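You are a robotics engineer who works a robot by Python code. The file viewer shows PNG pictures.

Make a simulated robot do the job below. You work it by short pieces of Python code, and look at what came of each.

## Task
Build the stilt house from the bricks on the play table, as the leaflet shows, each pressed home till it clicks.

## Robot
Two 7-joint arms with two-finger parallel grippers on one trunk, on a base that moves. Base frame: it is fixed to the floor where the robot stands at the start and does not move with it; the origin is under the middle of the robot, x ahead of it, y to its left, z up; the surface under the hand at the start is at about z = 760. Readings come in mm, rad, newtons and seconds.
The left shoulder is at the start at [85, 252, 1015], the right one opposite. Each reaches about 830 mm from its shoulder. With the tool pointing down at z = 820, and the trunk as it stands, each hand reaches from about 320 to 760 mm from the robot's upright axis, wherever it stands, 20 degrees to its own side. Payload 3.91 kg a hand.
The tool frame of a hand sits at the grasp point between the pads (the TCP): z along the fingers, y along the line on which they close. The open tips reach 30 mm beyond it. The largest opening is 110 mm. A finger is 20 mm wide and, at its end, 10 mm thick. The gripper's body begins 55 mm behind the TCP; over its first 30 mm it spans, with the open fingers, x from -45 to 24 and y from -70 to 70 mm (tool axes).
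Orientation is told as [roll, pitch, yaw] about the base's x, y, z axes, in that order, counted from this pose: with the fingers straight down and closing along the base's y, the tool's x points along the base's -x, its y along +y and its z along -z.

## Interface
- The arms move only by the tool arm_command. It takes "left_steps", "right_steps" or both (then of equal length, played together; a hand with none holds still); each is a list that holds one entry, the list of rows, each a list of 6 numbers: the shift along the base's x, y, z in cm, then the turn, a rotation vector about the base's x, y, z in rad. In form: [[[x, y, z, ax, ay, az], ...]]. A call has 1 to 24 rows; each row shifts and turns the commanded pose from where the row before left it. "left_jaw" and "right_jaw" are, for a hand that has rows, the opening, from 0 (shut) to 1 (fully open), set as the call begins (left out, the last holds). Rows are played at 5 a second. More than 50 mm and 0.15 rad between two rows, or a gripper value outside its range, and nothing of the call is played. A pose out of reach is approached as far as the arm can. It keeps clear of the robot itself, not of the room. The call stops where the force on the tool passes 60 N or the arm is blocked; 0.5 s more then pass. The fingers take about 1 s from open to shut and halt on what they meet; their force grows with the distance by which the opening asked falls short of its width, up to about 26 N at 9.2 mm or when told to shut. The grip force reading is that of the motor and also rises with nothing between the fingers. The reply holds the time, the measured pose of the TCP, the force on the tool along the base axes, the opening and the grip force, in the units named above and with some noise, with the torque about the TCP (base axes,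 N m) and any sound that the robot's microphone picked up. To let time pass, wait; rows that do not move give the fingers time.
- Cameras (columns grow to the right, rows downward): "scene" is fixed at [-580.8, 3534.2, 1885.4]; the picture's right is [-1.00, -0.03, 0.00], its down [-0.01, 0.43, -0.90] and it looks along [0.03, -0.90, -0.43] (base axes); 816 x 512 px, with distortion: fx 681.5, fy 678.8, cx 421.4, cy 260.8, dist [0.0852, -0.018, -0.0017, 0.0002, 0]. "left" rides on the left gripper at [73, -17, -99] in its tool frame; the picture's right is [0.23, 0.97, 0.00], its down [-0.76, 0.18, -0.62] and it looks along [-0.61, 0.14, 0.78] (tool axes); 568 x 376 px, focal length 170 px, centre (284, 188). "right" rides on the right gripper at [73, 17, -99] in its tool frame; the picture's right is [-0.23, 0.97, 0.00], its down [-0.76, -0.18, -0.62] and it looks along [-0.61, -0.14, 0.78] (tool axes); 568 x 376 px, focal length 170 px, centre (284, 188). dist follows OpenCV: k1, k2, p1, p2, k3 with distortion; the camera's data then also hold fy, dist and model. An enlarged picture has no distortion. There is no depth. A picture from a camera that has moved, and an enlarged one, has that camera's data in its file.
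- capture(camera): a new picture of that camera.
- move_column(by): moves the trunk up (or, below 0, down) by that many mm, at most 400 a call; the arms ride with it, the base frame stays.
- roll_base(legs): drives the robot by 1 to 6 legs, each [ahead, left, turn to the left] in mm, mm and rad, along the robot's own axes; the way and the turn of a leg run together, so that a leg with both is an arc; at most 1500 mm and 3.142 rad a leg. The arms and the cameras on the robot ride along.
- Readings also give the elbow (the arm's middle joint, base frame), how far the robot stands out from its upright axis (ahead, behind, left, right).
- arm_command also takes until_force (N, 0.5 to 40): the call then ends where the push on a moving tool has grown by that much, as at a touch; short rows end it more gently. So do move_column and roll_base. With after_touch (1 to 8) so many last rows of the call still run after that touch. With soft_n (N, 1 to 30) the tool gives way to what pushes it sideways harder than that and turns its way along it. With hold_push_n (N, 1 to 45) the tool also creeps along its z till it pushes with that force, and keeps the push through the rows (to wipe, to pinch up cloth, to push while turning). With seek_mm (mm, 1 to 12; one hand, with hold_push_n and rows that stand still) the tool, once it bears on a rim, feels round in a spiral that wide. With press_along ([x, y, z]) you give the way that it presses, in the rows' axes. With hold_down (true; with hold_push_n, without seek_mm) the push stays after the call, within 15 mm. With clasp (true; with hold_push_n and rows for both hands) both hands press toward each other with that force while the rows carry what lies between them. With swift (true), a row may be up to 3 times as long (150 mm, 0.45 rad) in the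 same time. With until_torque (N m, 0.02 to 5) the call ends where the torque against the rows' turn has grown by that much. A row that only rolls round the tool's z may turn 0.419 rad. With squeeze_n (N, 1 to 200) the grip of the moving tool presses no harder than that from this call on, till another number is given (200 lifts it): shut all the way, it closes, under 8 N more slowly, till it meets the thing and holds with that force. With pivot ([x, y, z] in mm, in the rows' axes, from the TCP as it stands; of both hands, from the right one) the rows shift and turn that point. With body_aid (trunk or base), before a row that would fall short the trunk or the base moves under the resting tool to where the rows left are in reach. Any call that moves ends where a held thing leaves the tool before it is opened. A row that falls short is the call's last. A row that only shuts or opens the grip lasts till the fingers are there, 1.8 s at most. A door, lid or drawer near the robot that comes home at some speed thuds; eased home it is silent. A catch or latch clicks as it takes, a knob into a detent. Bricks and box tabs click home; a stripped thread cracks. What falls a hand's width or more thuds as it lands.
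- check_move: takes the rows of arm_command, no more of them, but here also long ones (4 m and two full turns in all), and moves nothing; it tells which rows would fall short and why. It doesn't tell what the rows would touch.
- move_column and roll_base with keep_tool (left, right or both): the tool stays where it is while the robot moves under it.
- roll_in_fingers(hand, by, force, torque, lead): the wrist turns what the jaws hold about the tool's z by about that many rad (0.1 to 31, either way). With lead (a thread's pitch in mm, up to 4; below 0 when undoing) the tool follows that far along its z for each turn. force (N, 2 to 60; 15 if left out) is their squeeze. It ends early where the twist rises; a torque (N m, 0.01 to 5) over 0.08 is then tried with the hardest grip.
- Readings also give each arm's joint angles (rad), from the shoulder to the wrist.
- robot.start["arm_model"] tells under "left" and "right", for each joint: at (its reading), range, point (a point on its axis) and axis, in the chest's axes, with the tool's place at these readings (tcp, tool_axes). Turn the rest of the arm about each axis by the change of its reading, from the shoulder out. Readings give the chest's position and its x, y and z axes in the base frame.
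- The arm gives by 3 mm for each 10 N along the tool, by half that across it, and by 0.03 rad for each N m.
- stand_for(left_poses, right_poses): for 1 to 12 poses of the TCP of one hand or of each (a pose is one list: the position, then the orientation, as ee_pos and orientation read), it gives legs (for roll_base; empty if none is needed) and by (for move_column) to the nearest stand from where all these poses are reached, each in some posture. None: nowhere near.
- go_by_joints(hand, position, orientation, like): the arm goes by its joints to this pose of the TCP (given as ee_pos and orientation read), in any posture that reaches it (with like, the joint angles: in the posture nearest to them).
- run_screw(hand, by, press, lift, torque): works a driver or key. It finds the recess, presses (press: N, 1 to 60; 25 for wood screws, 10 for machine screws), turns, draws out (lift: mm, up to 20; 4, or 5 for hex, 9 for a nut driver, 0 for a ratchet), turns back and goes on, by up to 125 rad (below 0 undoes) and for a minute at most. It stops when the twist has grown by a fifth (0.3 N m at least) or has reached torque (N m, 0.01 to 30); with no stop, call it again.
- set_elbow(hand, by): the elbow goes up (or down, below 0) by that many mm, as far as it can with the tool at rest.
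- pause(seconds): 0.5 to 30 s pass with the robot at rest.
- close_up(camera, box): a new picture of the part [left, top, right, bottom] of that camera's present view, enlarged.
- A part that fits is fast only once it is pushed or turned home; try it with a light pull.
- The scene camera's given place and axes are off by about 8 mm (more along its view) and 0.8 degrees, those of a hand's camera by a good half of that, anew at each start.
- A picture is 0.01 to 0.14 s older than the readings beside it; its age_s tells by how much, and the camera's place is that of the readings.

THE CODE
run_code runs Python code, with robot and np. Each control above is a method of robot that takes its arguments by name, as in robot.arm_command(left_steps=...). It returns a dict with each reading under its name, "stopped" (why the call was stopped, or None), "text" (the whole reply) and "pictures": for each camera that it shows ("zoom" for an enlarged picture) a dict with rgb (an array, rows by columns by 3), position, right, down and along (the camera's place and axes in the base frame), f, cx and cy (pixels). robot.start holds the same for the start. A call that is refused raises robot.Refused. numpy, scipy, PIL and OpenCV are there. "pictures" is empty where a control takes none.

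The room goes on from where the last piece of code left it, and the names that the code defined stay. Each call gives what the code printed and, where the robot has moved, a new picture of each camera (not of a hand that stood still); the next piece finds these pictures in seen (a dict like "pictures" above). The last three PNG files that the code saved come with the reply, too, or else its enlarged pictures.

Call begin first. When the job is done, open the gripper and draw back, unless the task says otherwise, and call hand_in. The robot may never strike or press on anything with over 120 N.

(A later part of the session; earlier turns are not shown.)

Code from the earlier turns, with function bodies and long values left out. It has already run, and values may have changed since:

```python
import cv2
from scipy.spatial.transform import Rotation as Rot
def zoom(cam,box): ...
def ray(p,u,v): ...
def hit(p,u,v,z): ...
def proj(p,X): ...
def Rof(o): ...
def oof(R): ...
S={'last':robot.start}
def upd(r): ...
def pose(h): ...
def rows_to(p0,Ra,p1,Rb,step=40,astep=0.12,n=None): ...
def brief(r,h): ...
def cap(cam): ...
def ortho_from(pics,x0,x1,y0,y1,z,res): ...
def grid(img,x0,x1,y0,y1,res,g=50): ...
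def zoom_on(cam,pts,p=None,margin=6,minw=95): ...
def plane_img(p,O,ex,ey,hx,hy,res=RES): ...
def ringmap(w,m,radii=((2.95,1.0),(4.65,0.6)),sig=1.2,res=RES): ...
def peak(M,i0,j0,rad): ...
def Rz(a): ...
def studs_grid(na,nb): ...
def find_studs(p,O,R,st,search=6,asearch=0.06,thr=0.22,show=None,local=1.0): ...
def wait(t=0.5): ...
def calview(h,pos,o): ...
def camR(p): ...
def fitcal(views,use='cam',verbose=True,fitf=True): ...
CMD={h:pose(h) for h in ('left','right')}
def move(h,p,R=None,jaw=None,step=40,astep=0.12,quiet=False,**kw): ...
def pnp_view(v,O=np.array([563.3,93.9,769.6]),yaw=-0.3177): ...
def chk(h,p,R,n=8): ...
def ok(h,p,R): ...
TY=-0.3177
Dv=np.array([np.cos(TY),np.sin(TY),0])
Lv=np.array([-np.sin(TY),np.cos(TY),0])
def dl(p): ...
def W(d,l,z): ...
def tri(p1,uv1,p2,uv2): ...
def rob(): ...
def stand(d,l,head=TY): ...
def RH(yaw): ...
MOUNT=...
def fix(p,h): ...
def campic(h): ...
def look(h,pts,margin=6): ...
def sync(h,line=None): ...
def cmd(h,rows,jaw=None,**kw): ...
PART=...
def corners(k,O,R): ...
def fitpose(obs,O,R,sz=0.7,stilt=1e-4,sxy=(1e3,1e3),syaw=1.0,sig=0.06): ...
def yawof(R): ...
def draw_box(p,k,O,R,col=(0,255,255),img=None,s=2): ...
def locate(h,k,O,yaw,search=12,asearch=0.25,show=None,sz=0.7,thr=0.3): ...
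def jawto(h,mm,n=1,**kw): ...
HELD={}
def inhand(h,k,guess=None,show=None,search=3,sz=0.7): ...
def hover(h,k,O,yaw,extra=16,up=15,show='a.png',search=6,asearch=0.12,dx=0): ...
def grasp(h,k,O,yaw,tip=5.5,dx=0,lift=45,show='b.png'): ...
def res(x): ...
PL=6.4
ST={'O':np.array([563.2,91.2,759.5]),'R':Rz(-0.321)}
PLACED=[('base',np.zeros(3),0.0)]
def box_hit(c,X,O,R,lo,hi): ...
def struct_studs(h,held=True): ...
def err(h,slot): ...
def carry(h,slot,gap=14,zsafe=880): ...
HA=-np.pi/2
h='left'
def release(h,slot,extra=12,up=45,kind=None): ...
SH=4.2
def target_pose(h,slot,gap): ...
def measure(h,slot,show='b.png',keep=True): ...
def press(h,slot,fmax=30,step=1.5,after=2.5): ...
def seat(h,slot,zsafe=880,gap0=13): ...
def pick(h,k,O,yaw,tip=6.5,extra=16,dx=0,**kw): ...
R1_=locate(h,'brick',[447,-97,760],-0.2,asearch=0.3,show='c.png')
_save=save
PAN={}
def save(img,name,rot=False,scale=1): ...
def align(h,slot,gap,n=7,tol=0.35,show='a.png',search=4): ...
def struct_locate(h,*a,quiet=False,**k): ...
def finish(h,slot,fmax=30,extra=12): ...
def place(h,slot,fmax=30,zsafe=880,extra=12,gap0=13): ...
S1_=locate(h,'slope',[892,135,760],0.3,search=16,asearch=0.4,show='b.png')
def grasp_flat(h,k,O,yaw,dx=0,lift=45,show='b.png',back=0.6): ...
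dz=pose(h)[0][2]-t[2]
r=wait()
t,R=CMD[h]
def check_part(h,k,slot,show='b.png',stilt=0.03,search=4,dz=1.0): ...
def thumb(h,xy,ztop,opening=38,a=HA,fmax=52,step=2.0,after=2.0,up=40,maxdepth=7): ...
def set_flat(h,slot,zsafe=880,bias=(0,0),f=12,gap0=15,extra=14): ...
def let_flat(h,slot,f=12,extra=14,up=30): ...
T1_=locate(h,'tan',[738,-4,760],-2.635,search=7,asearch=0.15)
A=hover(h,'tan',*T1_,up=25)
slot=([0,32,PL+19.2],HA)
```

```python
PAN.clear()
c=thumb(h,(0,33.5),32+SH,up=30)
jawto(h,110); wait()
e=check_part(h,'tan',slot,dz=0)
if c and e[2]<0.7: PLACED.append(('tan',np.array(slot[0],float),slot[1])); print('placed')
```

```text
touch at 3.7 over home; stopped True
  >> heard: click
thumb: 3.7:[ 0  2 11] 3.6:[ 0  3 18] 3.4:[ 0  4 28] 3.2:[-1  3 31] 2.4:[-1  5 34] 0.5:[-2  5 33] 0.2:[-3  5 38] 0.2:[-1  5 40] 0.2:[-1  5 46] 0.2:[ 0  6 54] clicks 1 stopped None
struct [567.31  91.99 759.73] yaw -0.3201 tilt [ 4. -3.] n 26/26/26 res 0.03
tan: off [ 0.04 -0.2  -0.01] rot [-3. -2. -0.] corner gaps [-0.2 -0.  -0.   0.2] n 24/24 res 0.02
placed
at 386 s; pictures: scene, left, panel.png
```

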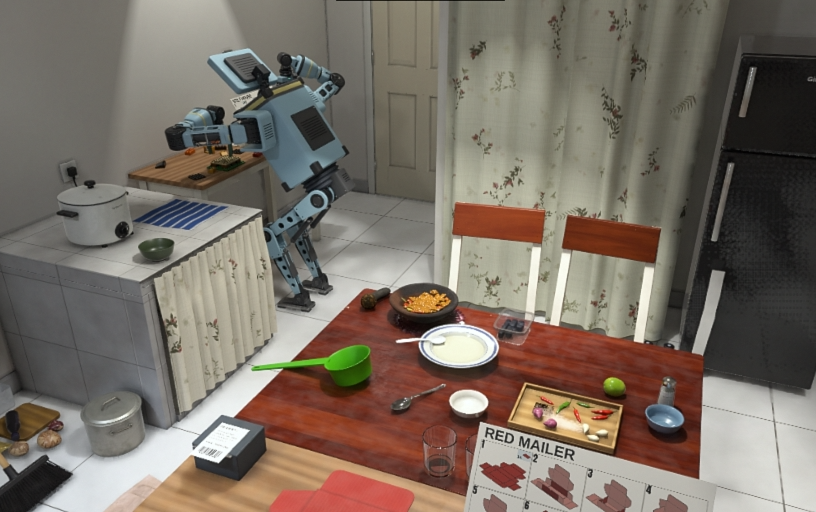

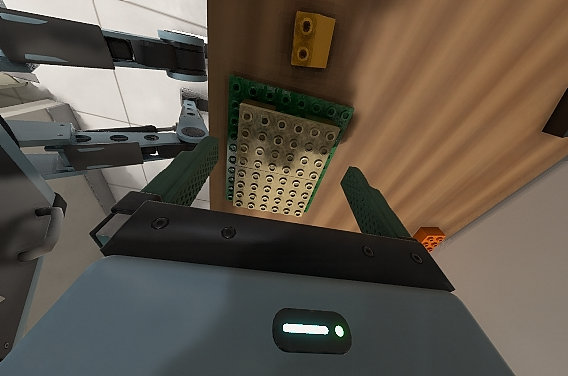

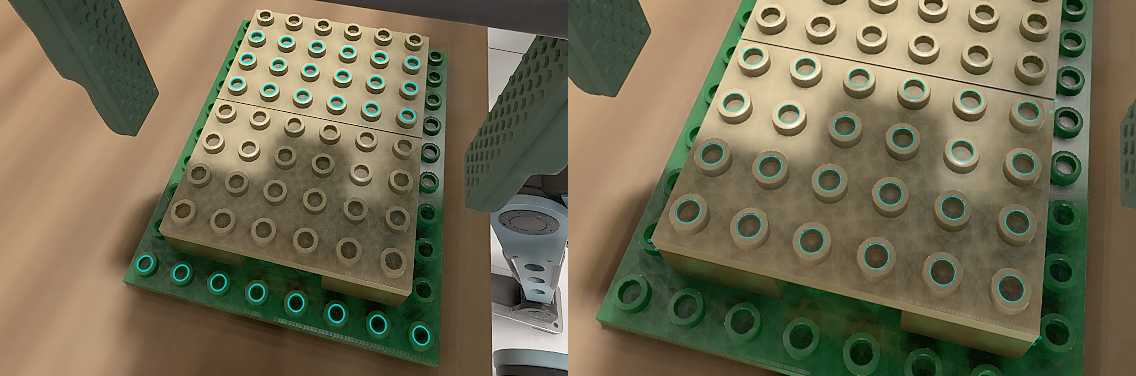

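```python
PAN.clear()
move(h,W(560,300,910),RH(-1.0),quiet=True)
stand(70,40)
slot=([0,-48,32],HA)
if pick(h,'brick',R1_[0],R1_[1]): print(place(h,slot,fmax=27,zsafe=890))
```

```text
stand [67.3 40.5] -0.318 stopped None L [495.5 150.4 910.2] R [ 331.7 -358.9 1050.2]
brick: [447.7 -97.1 759.5] dl [455.6  47.6] yaw -0.176 n 8/8 score 0.56 res 0.03/0.06
t=397.7 left pos=[448.  -96.3 795.8] o=[ 0.001 -0.002 -0.18 ] F=[-0.2  0.4  0.5] M=[ 0.03 -0.02 -0.04] w=62.7 ff=26.1 stopped=None
t=399.4 left pos=[449.5 -95.2 840.1] o=[ 0.001 -0.002 -0.18 ] F=[-0.5  0.   0.2] M=[-0.02  0.03 -0.01] w=62.7 ff=25.9 stopped=None
in hand brick: tool xyz [ 0.18  0.32 36.37] moved [-0.18  0.32  0.13] rot [-2. -4.  1.] n 8/8 res 0.03/0.04
in hand brick: tool xyz [ 0.07  0.35 36.5 ] moved [ 0.11  0.04 -0.13] rot [-2. -3.  1.] n 8/8 res 0.03/0.06
   err [ 1.37  1.37 12.68] rot [-8.  3.  2.]  n 31/31/31 res 0.05
   err [-0.2  -0.34 12.65] rot [-8.  3.  2.]  n 31/31/31 res 0.05
   err [-0.21  0.23  7.22] rot [-8.  3.  2.]  n 30/30/30 res 0.04
in hand brick: tool xyz [ 0.06  0.33 36.49] moved [ 0.01 -0.02  0.01] rot [-1. -2. -1.] n 8/8 res 0.02/0.03
struct [565.76  91.37 759.37] yaw -0.3196 tilt [ 1. -3.] n 30/30/30 res 0.04
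   now [ 0.04 -0.37  3.35] rot [-10.   3.   0.]
  >> heard: click
press: z831.1 F[0 1 3] | z831.0 F[0 1 6] | z830.9 F[0 0 9] | z830.8 F[-1  0 13] | z830.7 F[-1  0 17] | z830.8 F[-1  0 20] | z830.7 F[-2  0 22] | z827.7 F[-1  1 21] | z827.4 F[-1  1 24] | z827.2 F[-2  2 28] clicks 1
in hand brick: tool xyz [ 0.02  0.32 36.37] moved [ 0.04 -0.01  0.12] rot [-2. -1.  0.] n 8/8 res 0.02/0.04
struct [565.64  91.52 747.08] yaw -0.3194 tilt [ 4. -6.] n 30/30/30 res 0.05
   now [ 0.07 -0.46 -0.14] rot [-13.   2.   1.]
released t=423.2 left pos=[551.3  48.3 828. ] o=[-0.002 -0.005 -1.89 ] F=[ 0.3  0.1 -0.4] M=[-0.01 -0.01  0.02] w=76.5 ff=0.0 stopped=None
struct [566.6   92.78 760.95] yaw -0.3199 tilt [-1. -6.] n 36/36/36 res 0.03
True
at 425 s; pictures: scene, right, left, panel.png
```

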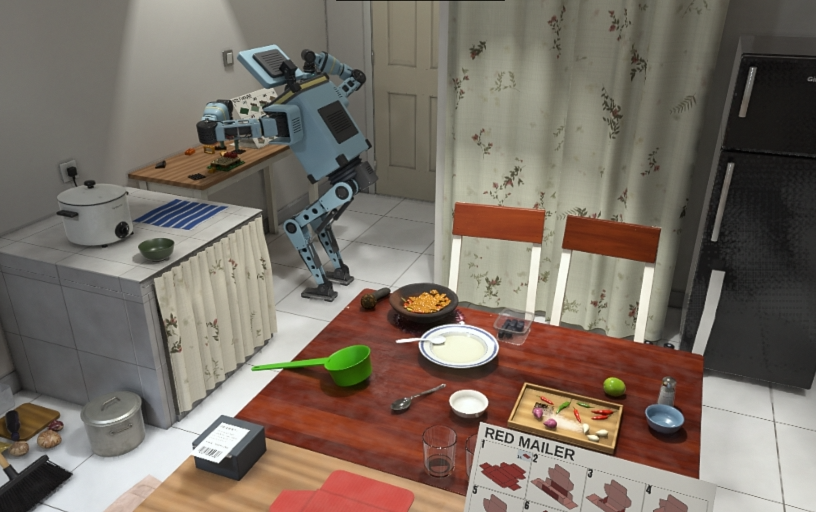

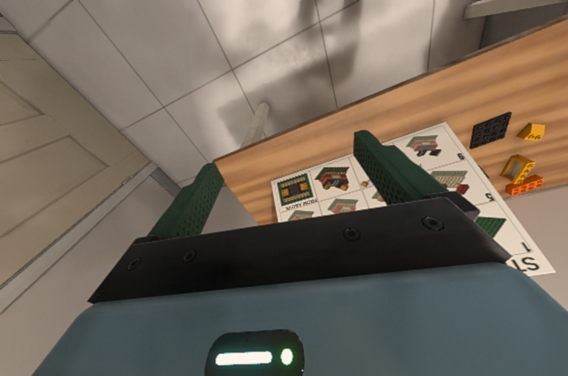

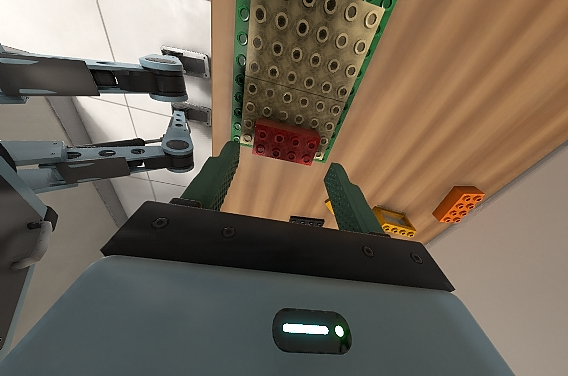

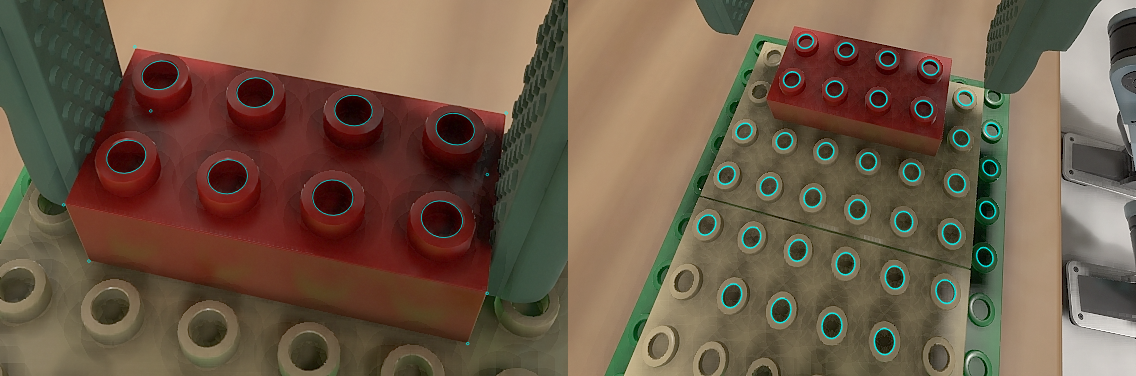

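```python
PAN.clear()
tc,Rc=MOUNT['left']
for uv in [(147,201),(418,240),(103,250),(455,290),(105,258),(440,293),(0,368),(522,376),(90,233),(112,206)]:
    d=Rc@np.array([(uv[0]-284)/169.7,(uv[1]-188)/169.7,1])
    print(uv,'z=-55:',np.round(tc+d*(-55-tc[2])/d[2],0),' x=24:',np.round(tc+d*(24-tc[0])/d[0],0))
move(h,W(520,215,930),quiet=True,jaw=1)
V=[]
for dd,ll,zz,o in [(640,170,930,[0,-0.95,TY-1.25]),(720,170,930,[0,-0.95,TY-1.6])]:
    tp,tR=W(dd,ll,zz),Rof(o)
    if ok(h,tp,tR):
        r=move(h,tp,tR); wait(); print(dl(r['left_elbow']))
        V.append(fix(cap(h),h))
_save(np.vstack([cv2.resize(v['rgb'][:240,40:460][::-1,::-1].copy(),None,fx=2,fy=2,interpolation=cv2.INTER_CUBIC) for v in V]),'v.png')
```

```text
(147, 201) z=-55: [ 22. -55. -55.]  x=24: [ 24. -54. -57.]
(418, 240) z=-55: [ 24.  54. -55.]  x=24: [ 24.  53. -55.]
(103, 250) z=-55: [-16. -83. -55.]  x=24: [ 24. -53. -75.]
(455, 290) z=-55: [-17. 114. -55.]  x=24: [ 24.  54. -75.]
(105, 258) z=-55: [-24. -85. -55.]  x=24: [ 24. -51. -77.]
(440, 293) z=-55: [-23. 108. -55.]  x=24: [ 24.  46. -77.]
(0, 368) z=-55: [-560. -475.  -55.]  x=24: [ 24. -53. -95.]
(522, 376) z=-55: [-450.  769.  -55.]  x=24: [ 24.  55. -95.]
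(90, 233) z=-55: [ -3. -83. -55.]  x=24: [ 24. -59. -71.]
(112, 206) z=-55: [ 16. -68. -55.]  x=24: [ 24. -61. -61.]
t=428.4 left pos=[662.9 -36.9 929.3] o=[-0.001 -0.951 -1.565] F=[-0.2 -0.6  0. ] M=[ 0.   -0.01  0.03] w=109.7 ff=0.1 stopped=None
[382.1 527.3 957.8]
t=429.9 left pos=[738.5 -61.7 929.6] o=[-0.001 -0.956 -1.917] F=[-0.1  0.9  0.3] M=[0.04 0.   0.03] w=109.7 ff=0.1 stopped=None
[444.  438.6 964.1]
at 430 s; pictures: scene, left, v.png
```

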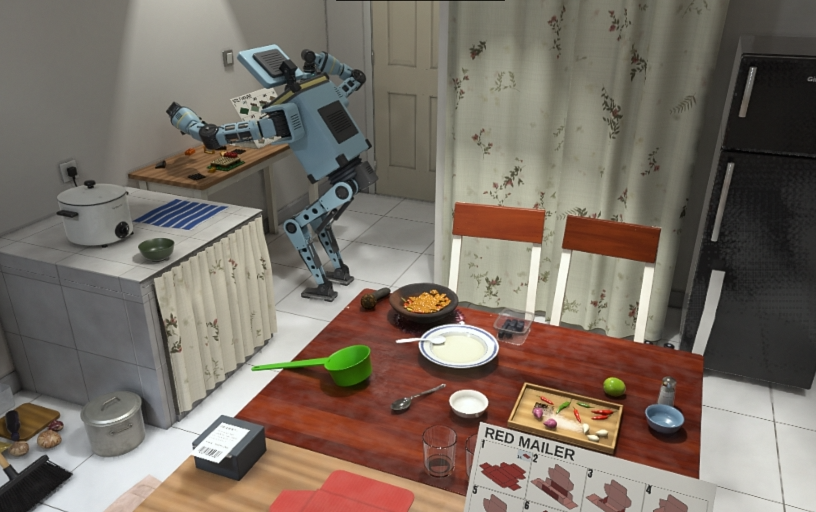

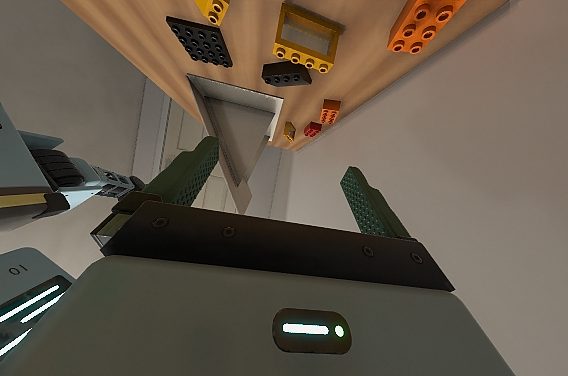

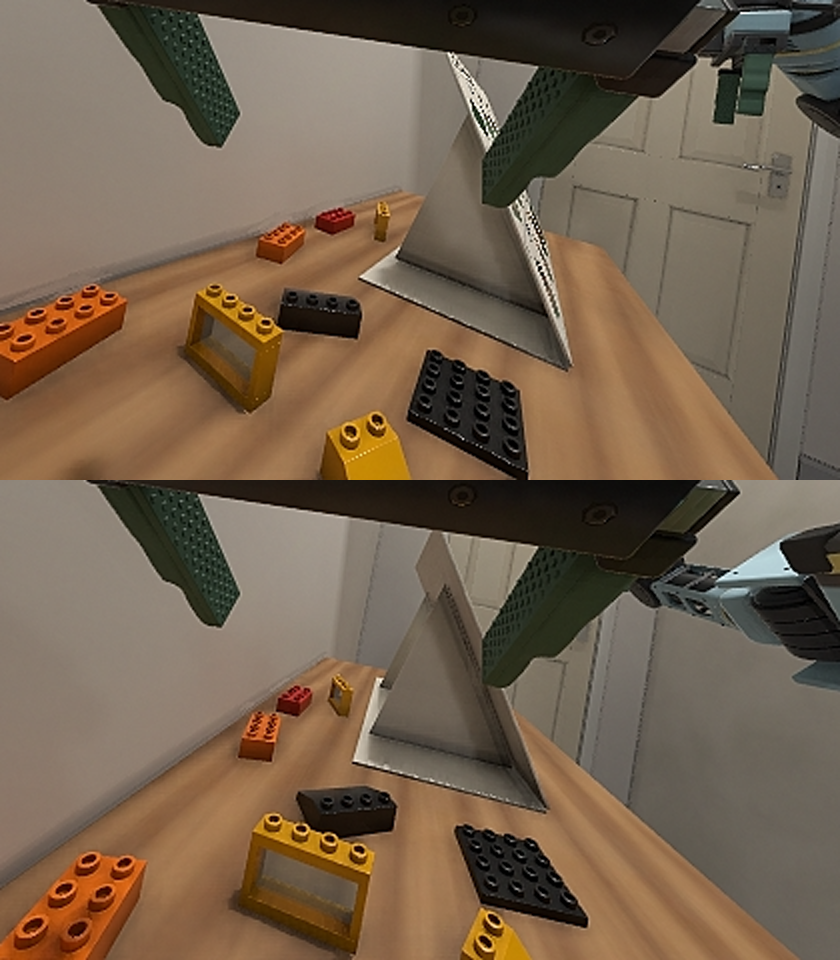

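```python
PAN.clear()
f1=lambda x,y:(460-(x+.5)/2,240-(y+.5)/2); f2=lambda x,y:f1(x,y-480)
for n,a,b in [('prop bottom',(398,257),(371,732)),('prop top',(470,115),(443,586)),('leaf top',(449,53),(437,531)),('base rear',(359,276),(353,761)),('leaf bottom',(571,369),(547,810))]:
    print(n,dl(tri(V[0],f1(*a),V[1],f2(*b))),dl(hit(V[1],*f2(*b),762)))
O2_=locate(h,'brick',W(814,-52,760),0.0,search=10,asearch=0.3,show='a.png')
R2_=locate(h,'brick',W(817,-185,760),TY,search=14,asearch=0.3,thr=0.25)
W2_=locate(h,'window',W(754,-221,760),-np.pi/2,search=14,asearch=0.3,show='b.png',thr=0.25)
AM=robot.start['arm_model']
def fk(h,q,chest):
    m=AM[h]; R=np.eye(3); t=np.zeros(3); pts=[]; axs=[]
    for i in range(7):
        p=np.array(m['point'][i]); a=np.array(m['axis'][i]); a=a/np.linalg.norm(a)
        pts.append(R@p+t); axs.append(R@a)
        K=np.array([[0,-a[2],a[1]],[a[2],0,-a[0]],[-a[1],a[0],0]]); th=q[i]-m['at'][i]
        Ri=np.eye(3)+np.sin(th)*K+(1-np.cos(th))*K@K; t=t+R@(p-Ri@p); R=R@Ri
    c,C=chest
    return np.array(pts)@C.T+c, C@(R@np.array(m['tcp'])+t)+c, C@R@np.array(m['tool_axes']).T, np.array(axs)@C.T
def chest_now(): return np.array(S['last']['chest position']),np.array(S['last']['chest axes']).T
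pts,t,R,_=fk(h,S['last']['left_joint angles'],chest_now()); print(np.round(pts),t,oof(R),pose(h)[0],S['last']['left_elbow'])
z=zoom('scene',[150,70,320,180]); _save(z['rgb'],'s.png')
```

```text
prop bottom [ 696.3 -154.4  762.4] [ 696.3 -153.1  762. ]
prop top [ 639.7 -151.3  959.8] [1025.9 2437.8  762. ]
leaf top [ 665.4  -95.  1018. ] [ 781.  1008.5  762. ]
base rear [711.  -65.5 762.8] [711.  -65.1 762. ]
leaf bottom [518.5 -65.8 760.5] [520.5 -61.9 762. ]
brick: [ 751.  -308.2  758.8] dl [809.7 -58.2] yaw -0.086 n 8/8 score 0.59 res 0.05/0.11
brick: [ 709.8 -430.4  758.8] dl [ 808.8 -187.1] yaw -0.365 n 8/8 score 0.45 res 0.04/0.08
window: [ 643.7 -445.3  759.1] dl [ 750.6 -222. ] yaw -1.479 n 4/4 score 0.40 res 0.06/0.16
[[ 213.  164. 1021.]
 [ 235.  231. 1021.]
 [ 330.  253. 1001.]
 [ 561.  277.  965.]
 [ 649.  227.  981.]
 [ 790.   84. 1040.]
 [ 775.   42. 1008.]] [737.89749751 -61.64620427 929.81042549] [ 0.00150695 -0.95365494 -1.91583955] [738.6 -61.3 929.4] [562.5, 277.5, 968.6]
at 430 s; pictures: panel.png, s.png
```

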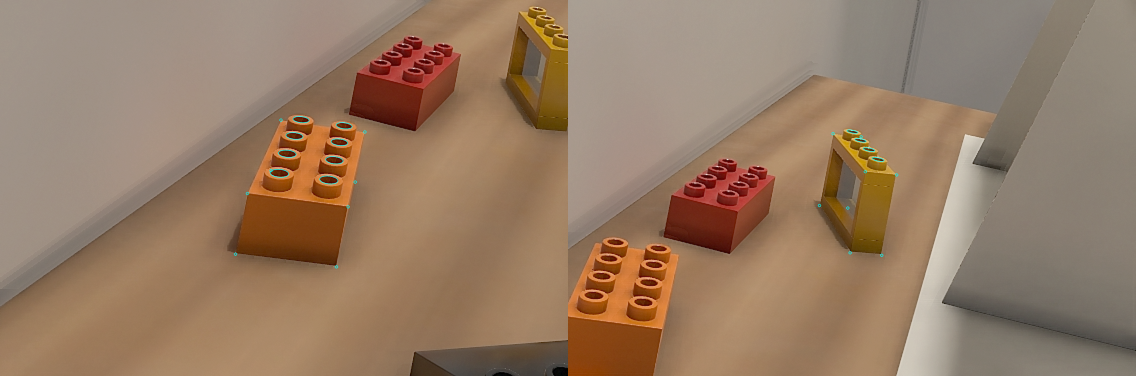

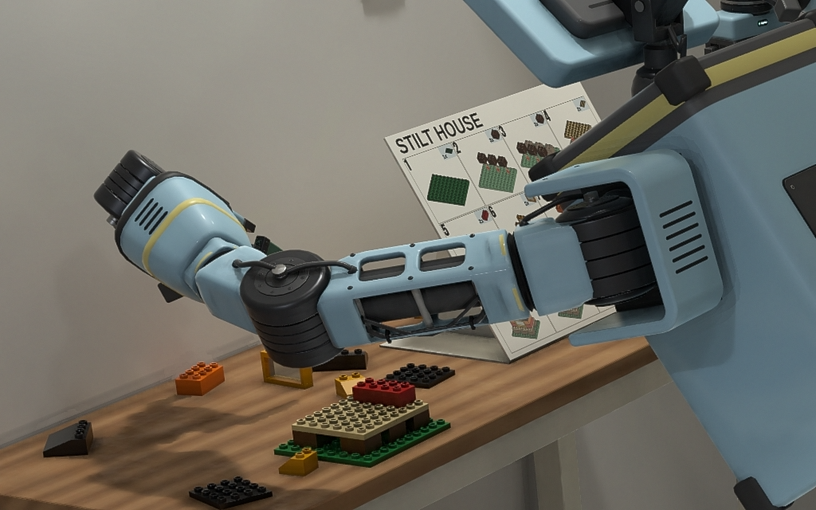

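```python
def Wn(a): a=np.asarray(a,float); return a[:,0,None]*Dv+a[:,1,None]*Lv+a[:,2,None]*np.array([0,0,1.])
s_=np.linspace(0,1,45); ls=np.arange(-61,-500,-8.)
LEAF=Wn([[519+158*s+o,l,760+268*s] for s in s_ for l in ls for o in(0,4)])
PROP=Wn([[519+(697-519)*a*(1-b)+b*(641-519),l,762+198*b] for a in np.linspace(0,1,30) for b in np.linspace(0,1,35) for l in(-150,-158,-400)])
FOOT=Wn([[d,l,764] for d in np.arange(520,713,8.) for l in np.arange(-63,-490,-10.)])
def boxpts(c,yaw,size): 
    g=np.array([[x,y,z] for x in np.linspace(-.5,.5,7) for y in np.linspace(-.5,.5,7) for z in(0.3,0.65,1)])*size
    return g@Rz(yaw).T+c
LOOSE={'w1':boxpts([718,-115,760],-0.5,[64,16,43]),'s2':boxpts([685,-198,760],-1.37,[48,64,24]),'o1':boxpts([822,-96,760],-0.1,[32,64,24]),
 'p1':boxpts([572,-144,760],-0.25,[64,64,11]),'y1':boxpts([630,-80,760],0.75,[32,32,24]),'house':boxpts(np.r_[ST['O'][:2],760],TY,[100,132,56]),
 'o2':boxpts(O2_[0],O2_[1],[32,64,24]),'r2':boxpts(R2_[0],R2_[1],[32,64,24]),'w2':boxpts(W2_[0],W2_[1],[64,16,43]),'s1':boxpts(S1_[0],S1_[1],[48,64,24])}
WALL=882
def handboxes(w):
    y=max(56,w/2+16)
    return {'f1':([-10,w/2,-55],[10,w/2+13,30]),'f2':([-10,-w/2-13,-55],[10,-w/2,30]),'body':([-45,-y,-85],[24,y,-55]),'back':([-52,-58,-190],[35,58,-85]),'cam':([30,-42,-128],[95,10,-85])}
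def dbox(P,t,R,lo,hi):
    Q=(P-t)@R; return np.linalg.norm(np.maximum(0,np.maximum(np.array(lo)-Q,Q-np.array(hi))),axis=1).min()
def dseg(P,a,b):
    u=b-a; s=np.clip((P-a)@u/max(u@u,1e-9),0,1); return np.linalg.norm(P-a-s[:,None]*u,axis=1).min()
def clear(t,R,w,pts=None,skip=(),top=5):
    out=[]; OB=dict(leaf=LEAF,prop=PROP,foot=FOOT,**{k:v for k,v in LOOSE.items() if k not in skip})
    for n,(lo,hi) in handboxes(w).items():
        C=np.array([[x,y,z] for x in(lo[0],hi[0]) for y in(lo[1],hi[1]) for z in(lo[2],hi[2])])@R.T+t
        out.append((WALL-(C@Dv).max(),n+'-wall'))
        if n[0]!='f': out.append((C[:,2].min()-760,n+'-table'))
        for k,P in OB.items(): out.append((dbox(P,t,R,lo,hi),n+'-'+k))
    wr=t-190*R[:,2]; caps=[('wrist',wr,wr,72)]
    if pts is not None: caps+=[('fore',pts[3],pts[5],60),('elbow',pts[3],pts[3],68),('upper',pts[1],pts[3],55)]
    for n,a,b,r in caps:
        out.append((WALL-max(a@Dv,b@Dv)-r,n+'-wall'))
        if n!='upper': out.append((min(a[2],b[2])-r-760,n+'-table'))
        for k,P in OB.items(): out.append((dseg(P,a,b)-r,n+'-'+k))
    out.sort(); return [(int(round(a)),b) for a,b in out[:top]]
def clear_now(h,skip=()):
    pts,t,R,_=fk(h,S['last'][h+'_joint angles'],chest_now()); t,R=pose(h)
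    return clear(t,R,S['last'][h+'_gripper_width'],pts,skip)
def RS(hd,tilt): return Rof([0,-tilt,TY-np.pi/2+hd])
def tcp_for(tip,R): return np.asarray(tip,float)-30*R[:,2]
print('now',clear_now(h))
for hd,tl in[(0.23,0.6),(0.23,0.8)]:
    R=RS(hd,tl); t=tcp_for(np.r_[O2_[0][:2],770]+R[:,2]*[1,1,0]*8,R); print('o2',hd,tl,dl(t),clear(t,R,48,skip=('o2',)))
for hd,tl in[(0.1,0.8),(0.2,0.8),(0.2,0.95),(0.1,0.95)]:
    R=RS(hd,tl); t=tcp_for(np.r_[R2_[0][:2],772],R); print('r2',hd,tl,dl(t),clear(t,R,56,skip=('o2','r2')))
ax=Rz(W2_[1])[:,0]
for hd,tl in[(0.41,0.95),(0.2,0.95),(0.1,0.95),(0,0.95),(-0.1,0.95),(0,1.1),(0.1,1.1),(0,0.7)]:
    R=RS(hd,tl); t=tcp_for(np.r_[W2_[0][:2],783]-ax*14,R); print('w2',hd,tl,dl(t),clear(t,R,44,skip=('o2','r2','w2')))
```

```text
now [(85, 'wrist-wall'), (88, 'body-wall'), (92, 'f1-wall'), (98, 'fore-wall'), (99, 'back-wall')]
o2 0.23 0.6 [806.9 -46.1 794.8] [(19, 'body-wall'), (20, 'back-wall'), (28, 'wrist-wall'), (29, 'cam-s2'), (30, 'cam-w1')]
o2 0.23 0.8 [806.1 -42.8 790.9] [(3, 'cam-w1'), (10, 'cam-s2'), (22, 'cam-table'), (23, 'body-wall'), (25, 'back-wall')]
r2 0.1 0.8 [ 806.6 -165.7  792.9] [(17, 'wrist-wall'), (20, 'f2-w2'), (20, 'back-wall'), (20, 'body-wall'), (24, 'cam-table')]
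r2 0.2 0.8 [ 804.5 -166.1  792.9] [(19, 'f2-w2'), (24, 'cam-table'), (24, 'body-wall'), (26, 'back-wall'), (32, 'f1-wall')]
r2 0.2 0.95 [ 803.9 -163.2  789.5] [(2, 'cam-table'), (19, 'f2-w2'), (22, 'cam-s2'), (27, 'body-wall'), (29, 'cam-foot')]
r2 0.1 0.95 [ 806.3 -162.9  789.5] [(2, 'cam-table'), (19, 'wrist-wall'), (20, 'f2-w2'), (22, 'body-wall'), (22, 'back-wall')]
w2 0.41 0.95 [ 735.3 -186.8  800.5] [(-16, 'wrist-leaf'), (0, 'back-leaf'), (0, 'back-prop'), (0, 'body-prop'), (4, 'f2-prop')]
w2 0.2 0.95 [ 740.2 -185.2  800.5] [(0, 'body-prop'), (9, 'back-prop'), (9, 'cam-foot'), (11, 'f2-foot'), (13, 'cam-table')]
w2 0.1 0.95 [ 742.6 -184.9  800.5] [(6, 'body-prop'), (9, 'cam-foot'), (11, 'f2-foot'), (13, 'cam-table'), (17, 'back-prop')]
w2 0 0.95 [ 745.  -184.7  800.5] [(9, 'cam-foot'), (11, 'f2-foot'), (13, 'cam-table'), (14, 'body-prop'), (21, 'cam-s2')]
w2 -0.1 0.95 [ 747.5 -184.9  800.5] [(11, 'f2-foot'), (12, 'cam-foot'), (13, 'cam-table'), (22, 'body-prop'), (27, 'cam-s2')]
w2 0 1.1 [ 745.  -182.4  796.6] [(-10, 'cam-table'), (0, 'cam-foot'), (10, 'f2-foot'), (15, 'body-prop'), (16, 'cam-s2')]
w2 0.1 1.1 [ 742.4 -182.5  796.6] [(-10, 'cam-table'), (0, 'cam-foot'), (7, 'body-prop'), (11, 'f2-foot'), (18, 'f2-prop')]
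w2 0 0.7 [ 745.  -189.8  805.9] [(13, 'f2-foot'), (14, 'body-prop'), (22, 'wrist-leaf'), (23, 'back-prop'), (27, 'back-leaf')]
at 430 s; pictures: none, as the robot has not moved
```

```python
pr=cap('right')
print('leg feet',dl(hit(pr,467,12,0)),dl(hit(pr,262,106,0)))
move(h,W(600,230,960),RS(0.23,0.6),jaw=48/110)
r=stand(185,0); print(r['text'].split('\n')[-4:]); print(clear_now(h))
```

```text
leg feet [483.4 516.4   0. ] [ 448.  -566.2    0. ]
t=431.6 left pos=[641.   35.2 959.1] o=[ 0.005 -0.601 -1.662] F=[ 1.2  0.2 -0.1] M=[ 0.01  0.02 -0.02] w=48.2 ff=0.0 stopped=None
stand [187.3  -3.7] -0.315 stopped None L [715.9 192.5 960. ] R [ 447.  -399.8 1050.1]
['robot x, y, heading: [176.5, -61.8, -0.315]', 'stands out: [584.0, 318.0, 577.0, 653.0]', 'chest position: [239.8, -77.8, 1032.6]', 'chest axes: [[0.7832, -0.2548, -0.5672], [0.3093, 0.951, -0.0001], [0.5394, -0.1754, 0.8236]]']
[(110, 'body-wall'), (111, 'back-wall'), (118, 'wrist-wall'), (124, 'f1-wall'), (129, 'fore-wall')]
at 434 s; pictures: scene, right, left
```

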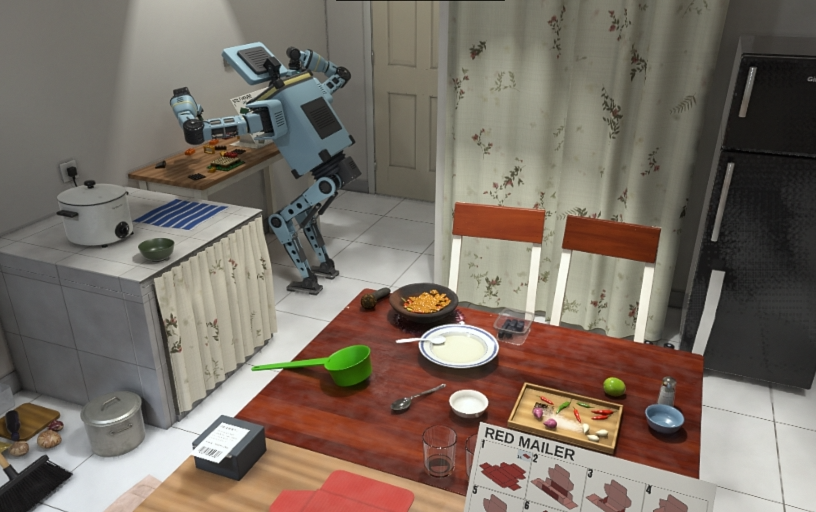

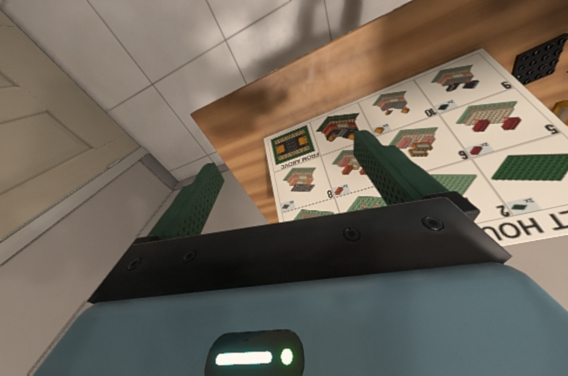

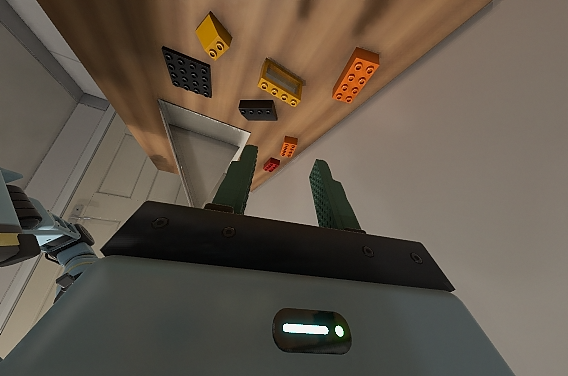

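```python
PAN.clear()
pc=campic(h); print('far edge',dl(hit(pc,490,5,760)),dl(hit(pc,400,75,760)))
def creep(h,p,R=None,skip=(),seg=25,minc=8,f=4,jaw=None):
    p0,Ra=CMD[h]; R=Ra if R is None else R; p=np.asarray(p,float)
    if not ok(h,p,R): return False
    rv=Rot.from_matrix(R@Ra.T).as_rotvec(); n=int(max(1,np.ceil(np.linalg.norm(p-p0)/seg),np.ceil(np.linalg.norm(rv)/0.12)))
    w=S['last'][h+'_gripper_width'] if jaw is None else jaw*110
    way=[(p0+(p-p0)*i/n,Rot.from_rotvec(rv*i/n).as_matrix()@Ra) for i in range(1,n+1)]
    worst=min(clear(a,b,w,skip=skip)[0] for a,b in way)
    if worst[0]<minc: print('path too tight',worst); return False
    prev=clear_now(h,skip)[0][0]
    for a,b in way:
        r=move(h,a,b,quiet=True,until_force=f,step=12,jaw=jaw); c=clear_now(h,skip)
        if r['stopped']: print('STOPPED',c); return False
        arm=[x for x in clear_now_all(h,skip) if x[1].split('-')[0] in('fore','elbow','upper')][0]
        if c[0][0]<minc-3 or arm[0]<minc+4: print('TIGHT',c,arm); return False
    print('at',dl(pose(h)[0]),'clear',c[:3],arm,'elbow',dl(r[h+'_elbow'])); return True
def clear_now_all(h,skip=()):
    pts,t,R,_=fk(h,S['last'][h+'_joint angles'],chest_now()); t,R=pose(h)
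    return clear(t,R,S['last'][h+'_gripper_width'],pts,skip,top=1000)
R=RS(0.23,0.6); g=tcp_for(np.r_[O2_[0][:2],770]+R[:,2]*[1,1,0]*8,R)
if creep(h,W(780,60,900),R,seg=40) and creep(h,g+[0,0,45],R):
    wait(); O2_=locate(h,'brick',O2_[0],O2_[1],search=5,asearch=0.1,show='a.png')
```

```text
far edge [867.4 277.  760. ] [864.5 193.4 760. ]
at [779.5  59.9 899. ] clear [(47, 'body-wall'), (47, 'back-wall'), (55, 'wrist-wall')] (66, 'fore-wall') elbow [568.3 394.8 977.1]
at [806.7 -45.4 839.4] clear [(19, 'body-wall'), (20, 'back-wall'), (28, 'wrist-wall')] (39, 'fore-wall') elbow [590.  296.2 955. ]
brick: [ 752.8 -305.9  760.3] dl [810.7 -55.4] yaw -0.077 n 8/8 score 0.62 res 0.02/0.04
at 450 s; pictures: scene, left, panel.png
```

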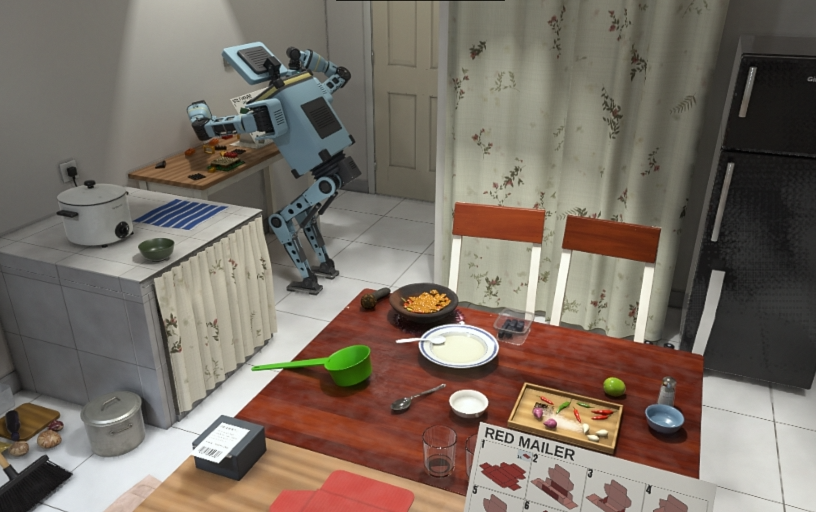

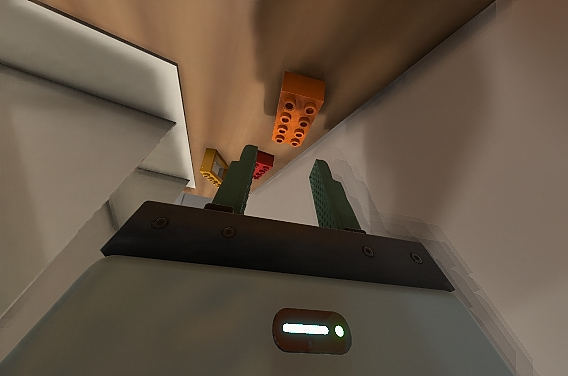

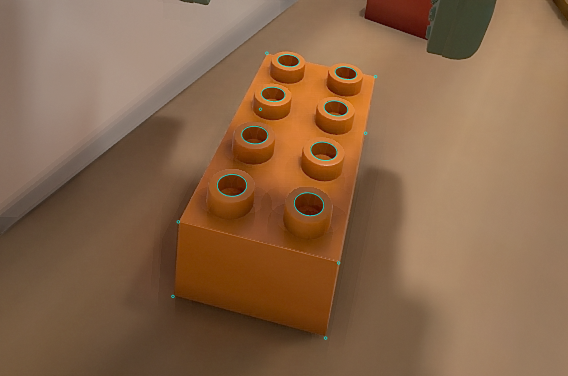

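```python
PAN.clear()
def put_down(h,g_z,d,l,R,opening,skip=()):
    t=CMD[h][0]; X=W(d,l,max(t[2],g_z+70))
    if not ok(h,X,R): return None
    move(h,X,R,quiet=True); print(clear_now(h,skip)[:3])
    if not creep(h,W(d,l,g_z+6),R,skip=skip,seg=40): return None
    r=cmd(h,[[0,0,-0.06,0,0,0]]*20,until_force=2); print(brief(r,h))
    if not r['stopped']: return None
    k,o,Ro=HELD[h]; t,Rt=CMD[h]; O=t+Rt@o; yaw=yawof(Rt@Ro)
    jawto(h,opening); wait(); HELD[h]=None
    move(h,t+[0,0,50],step=12,quiet=True); wait()
    return locate(h,k,np.r_[O[:2],760],yaw,search=6,asearch=0.15,show='b.png')
hd=O2_[1]-TY; R=RS(hd,0.6); g=tcp_for(np.r_[O2_[0][:2],770]+R[:,2]*[1,1,0]*8,R)
if creep(h,g+[0,0,40],R) and creep(h,g,R,skip=('o2',)):
    jawto(h,0); r=wait(); print(brief(r,h))
    t,Rt=CMD[h]; HELD[h]=('brick',Rt.T@(O2_[0]-t),Rt.T@Rz(O2_[1])); LOOSE.pop('o2')
    if creep(h,g+[0,0,50]-8*Dv):
        wait(); inhand(h,'brick',show='a.png')
        if creep(h,W(760,60,900),seg=50):
            O2_=put_down(h,g[2],700,300,RS(0.23,0.6),50)
```

```text
at [808.1 -43.  833.6] clear [(18, 'body-wall'), (19, 'back-wall'), (22, 'f2-o2')] (39, 'fore-wall') elbow [589.8 301.3 949.3]
at [807.8 -43.5 794.7] clear [(19, 'body-wall'), (19, 'back-wall'), (27, 'wrist-wall')] (38, 'fore-wall') elbow [585.9 296.2 929.7]
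t=454.8 left pos=[ 753.7 -293.7  794.7] o=[ 0.004 -0.602 -1.657] F=[ 0.  -0.3 -0.7] M=[ 0.   -0.04  0.04] w=30.6 ff=25.6 stopped=None
at [799.6 -43.2 843. ] clear [(27, 'body-wall'), (28, 'back-wall'), (36, 'wrist-wall')] (47, 'fore-wall') elbow [593.3 305.6 957.6]
in hand brick: tool xyz [10.15  0.36 35.71] moved [ 0.36  0.64 -0.73] rot [2. 2. 1.] n 8/8 res 0.02/0.03
at [760.3  59.7 898.6] clear [(66, 'body-wall'), (67, 'back-wall'), (75, 'wrist-wall')] (87, 'fore-wall') elbow [559.5 408.5 976.5]
[(126, 'f2-house'), (128, 'body-wall'), (128, 'back-wall')]
at [700.5 300.1 800. ] clear [(56, 'cam-table'), (71, 'body-s1'), (71, 'body-table')] (125, 'fore-house') elbow [404.3 553.5 958.7]
t=474.8 left pos=[758.2  66.8 795.2] o=[ 0.005 -0.604 -1.664] F=[-0.6  0.   0.5] M=[ 0.01 -0.02  0.01] w=30.6 ff=25.7 stopped=stopped in row 12 (left hand): the force on the tool changed by as much as was asked; the commanded pose now lies on the row's line, as far along as the tool got
brick: [758.   54.3 759.6] dl [703.1 288.4] yaw -0.088 n 8/8 score 0.62 res 0.02/0.04
at 478 s; pictures: scene, left, panel.png
```

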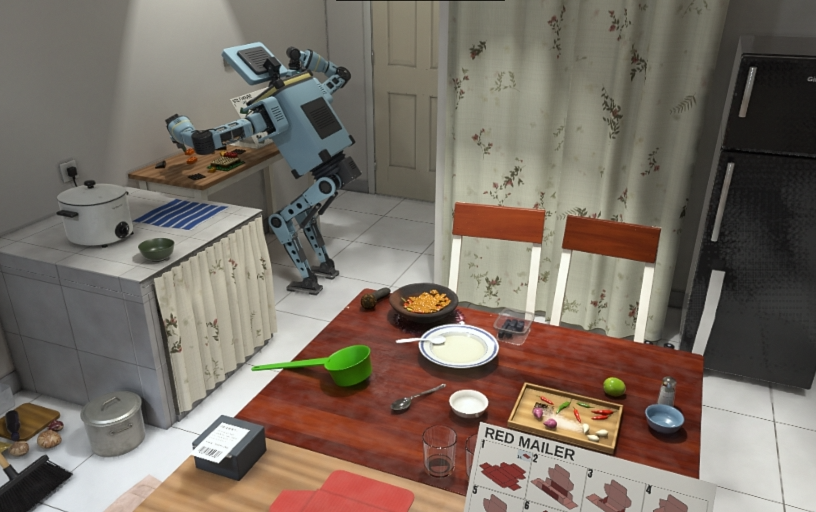

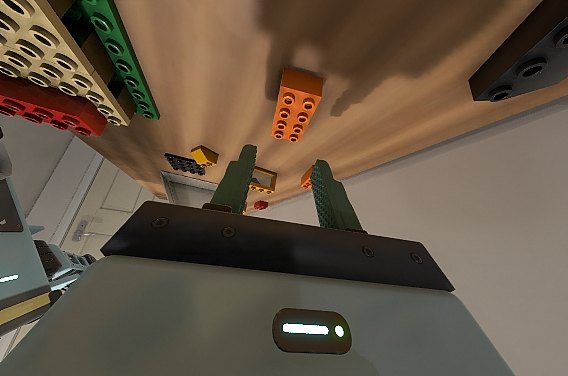

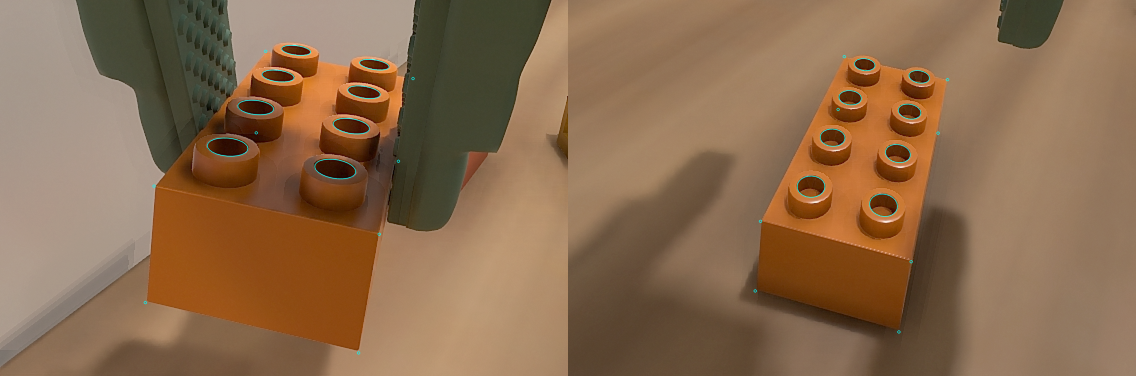

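```python
PAN.clear()
LOOSE['o2']=boxpts(O2_[0],O2_[1],[32,64,24])
R=RS(0.18,0.75); g=tcp_for(np.r_[R2_[0][:2],772],R)
move(h,W(700,300,910),quiet=True); move(h,W(760,60,910),R,jaw=56/110,quiet=True)
if creep(h,W(800,-60,850),R,seg=40) and creep(h,g+[0,0,40]+10*Lv,R):
    wait(); R2_=locate(h,'brick',R2_[0],R2_[1],search=6,asearch=0.1,show='a.png')
    W2_=locate(h,'window',W2_[0],W2_[1],search=6,asearch=0.1,show='b.png') or W2_
```

```text
at [798.6 -60.1 848.7] clear [(29, 'body-wall'), (30, 'back-wall'), (35, 'wrist-wall')] (46, 'fore-wall') elbow [588.5 304.7 930.9]
at [ 804.1 -155.9  833.6] clear [(24, 'f1-r2'), (24, 'body-wall'), (25, 'f2-w2')] (41, 'fore-wall') elbow [588.8 213.8 939.4]
brick: [ 714.2 -429.9  759.6] dl [ 812.7 -185.3] yaw -0.358 n 8/8 score 0.62 res 0.05/0.06
window: [ 647.1 -449.2  759.5] dl [ 755.  -224.6] yaw -1.463 n 3/4 score 0.59 res 0.02/0.02
at 494 s; pictures: scene, left, panel.png
```

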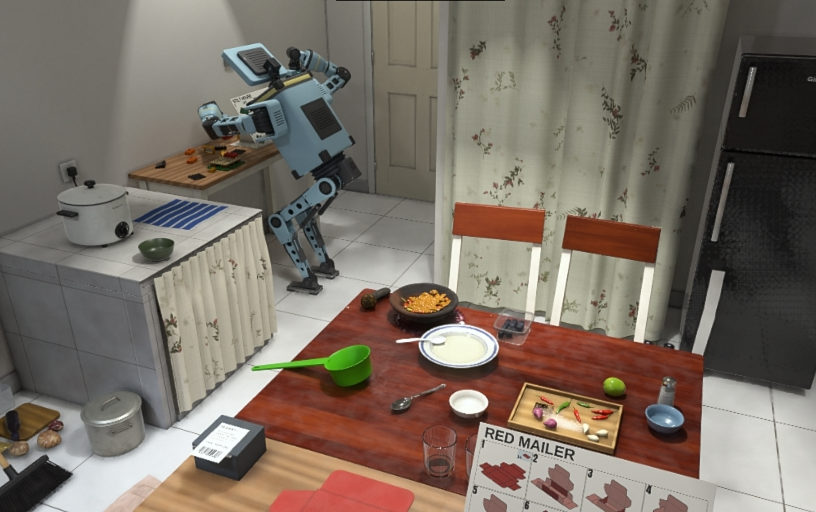

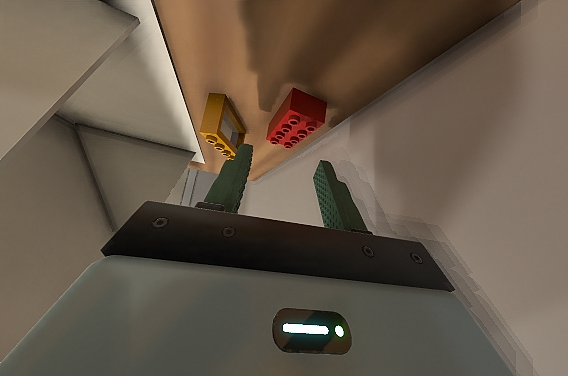

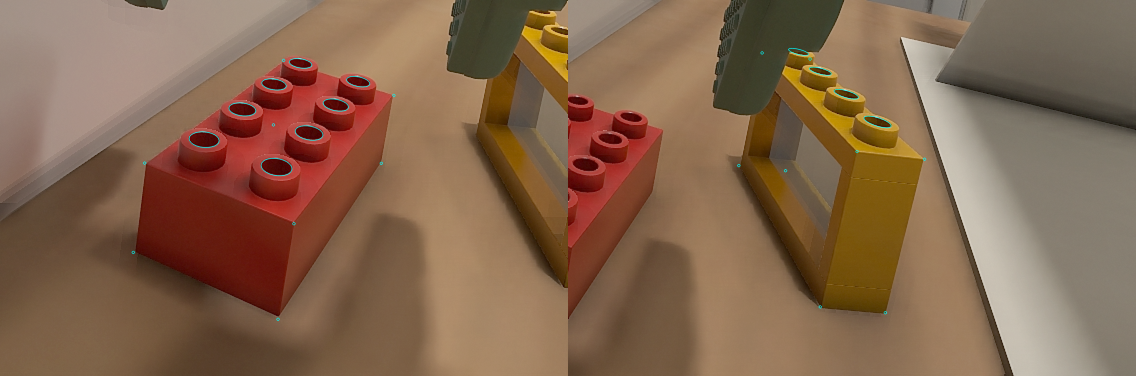

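```python
PAN.clear()
LOOSE['w2']=boxpts(W2_[0],W2_[1],[64,16,43])
R=RS(0.18,0.75); g=tcp_for(np.r_[R2_[0][:2],771]+4*R[:,2]*[1,1,0],R)
if creep(h,g+[0,0,36],R,skip=('r2',)) and creep(h,g,R,skip=('r2',),seg=14):
    jawto(h,34); wait(); jawto(h,0); r=wait(); print(brief(r,h))
    t,Rt=CMD[h]; HELD[h]=('brick',Rt.T@(R2_[0]-t),Rt.T@Rz(TY+0.18)); LOOSE.pop('r2')
    if creep(h,g+[0,0,25]+25*Lv-3*Dv):
        wait(); inhand(h,'brick',show='a.png')
        if creep(h,W(795,-60,850),seg=40) and creep(h,W(760,60,900),seg=50):
            R2_=put_down(h,g[2],690,410,RS(0.2,0.75),50)
```

```text
at [ 808.3 -168.1  829.2] clear [(20, 'body-wall'), (20, 'f2-w2'), (21, 'back-wall')] (36, 'fore-wall') elbow [588.9 201.  941.8]
at [ 808.8 -168.3  791.9] clear [(18, 'f2-w2'), (19, 'body-wall'), (20, 'back-wall')] (36, 'fore-wall') elbow [584.7 195.7 922.6]
t=500.0 left pos=[ 715.1 -411.7  792.9] o=[ 0.003 -0.753 -1.714] F=[ 0.6  0.9 -0.6] M=[0.03 0.   0.02] w=31.0 ff=26.4 stopped=None
at [ 806.6 -142.9  817.3] clear [(21, 'body-wall'), (22, 'back-wall'), (27, 'wrist-wall')] (39, 'fore-wall') elbow [591.6 223.1 931.7]
in hand brick: tool xyz [ 7.7   0.38 37.92] moved [ 0.38 -2.49  0.35] rot [ 2. -1. 10.] n 8/8 res 0.03/0.07
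at [794.5 -58.7 850.1] clear [(33, 'body-wall'), (34, 'back-wall'), (39, 'wrist-wall')] (52, 'fore-wall') elbow [588.1 311.8 932.2]
at [760.6  61.3 900.8] clear [(67, 'body-wall'), (68, 'back-wall'), (72, 'wrist-wall')] (86, 'fore-wall') elbow [553.9 420.  946.4]
[(99, 'f1-s1'), (117, 'f2-o2'), (117, 'f1-o2')]
at [688.3 409.8 800.4] clear [(38, 'cam-table'), (50, 'f1-s1'), (62, 'f2-o2')] (119, 'fore-table') elbow [358.  572.7 960.4]
t=523.9 left pos=[784.5 174.  798. ] o=[-0.003 -0.752 -1.691] F=[ 0.4 -0.2  0.7] M=[-0.08  0.    0.  ] w=30.4 ff=25.6 stopped=stopped in row 8 (left hand): the force on the tool changed by as much as was asked; the commanded pose now lies on the row's line, as far along as the tool got
brick: [781.3 152.5 761.1] dl [694.6 388.9] yaw -0.122 n 8/8 score 0.62 res 0.02/0.04
at 527 s; pictures: scene, left, panel.png
```

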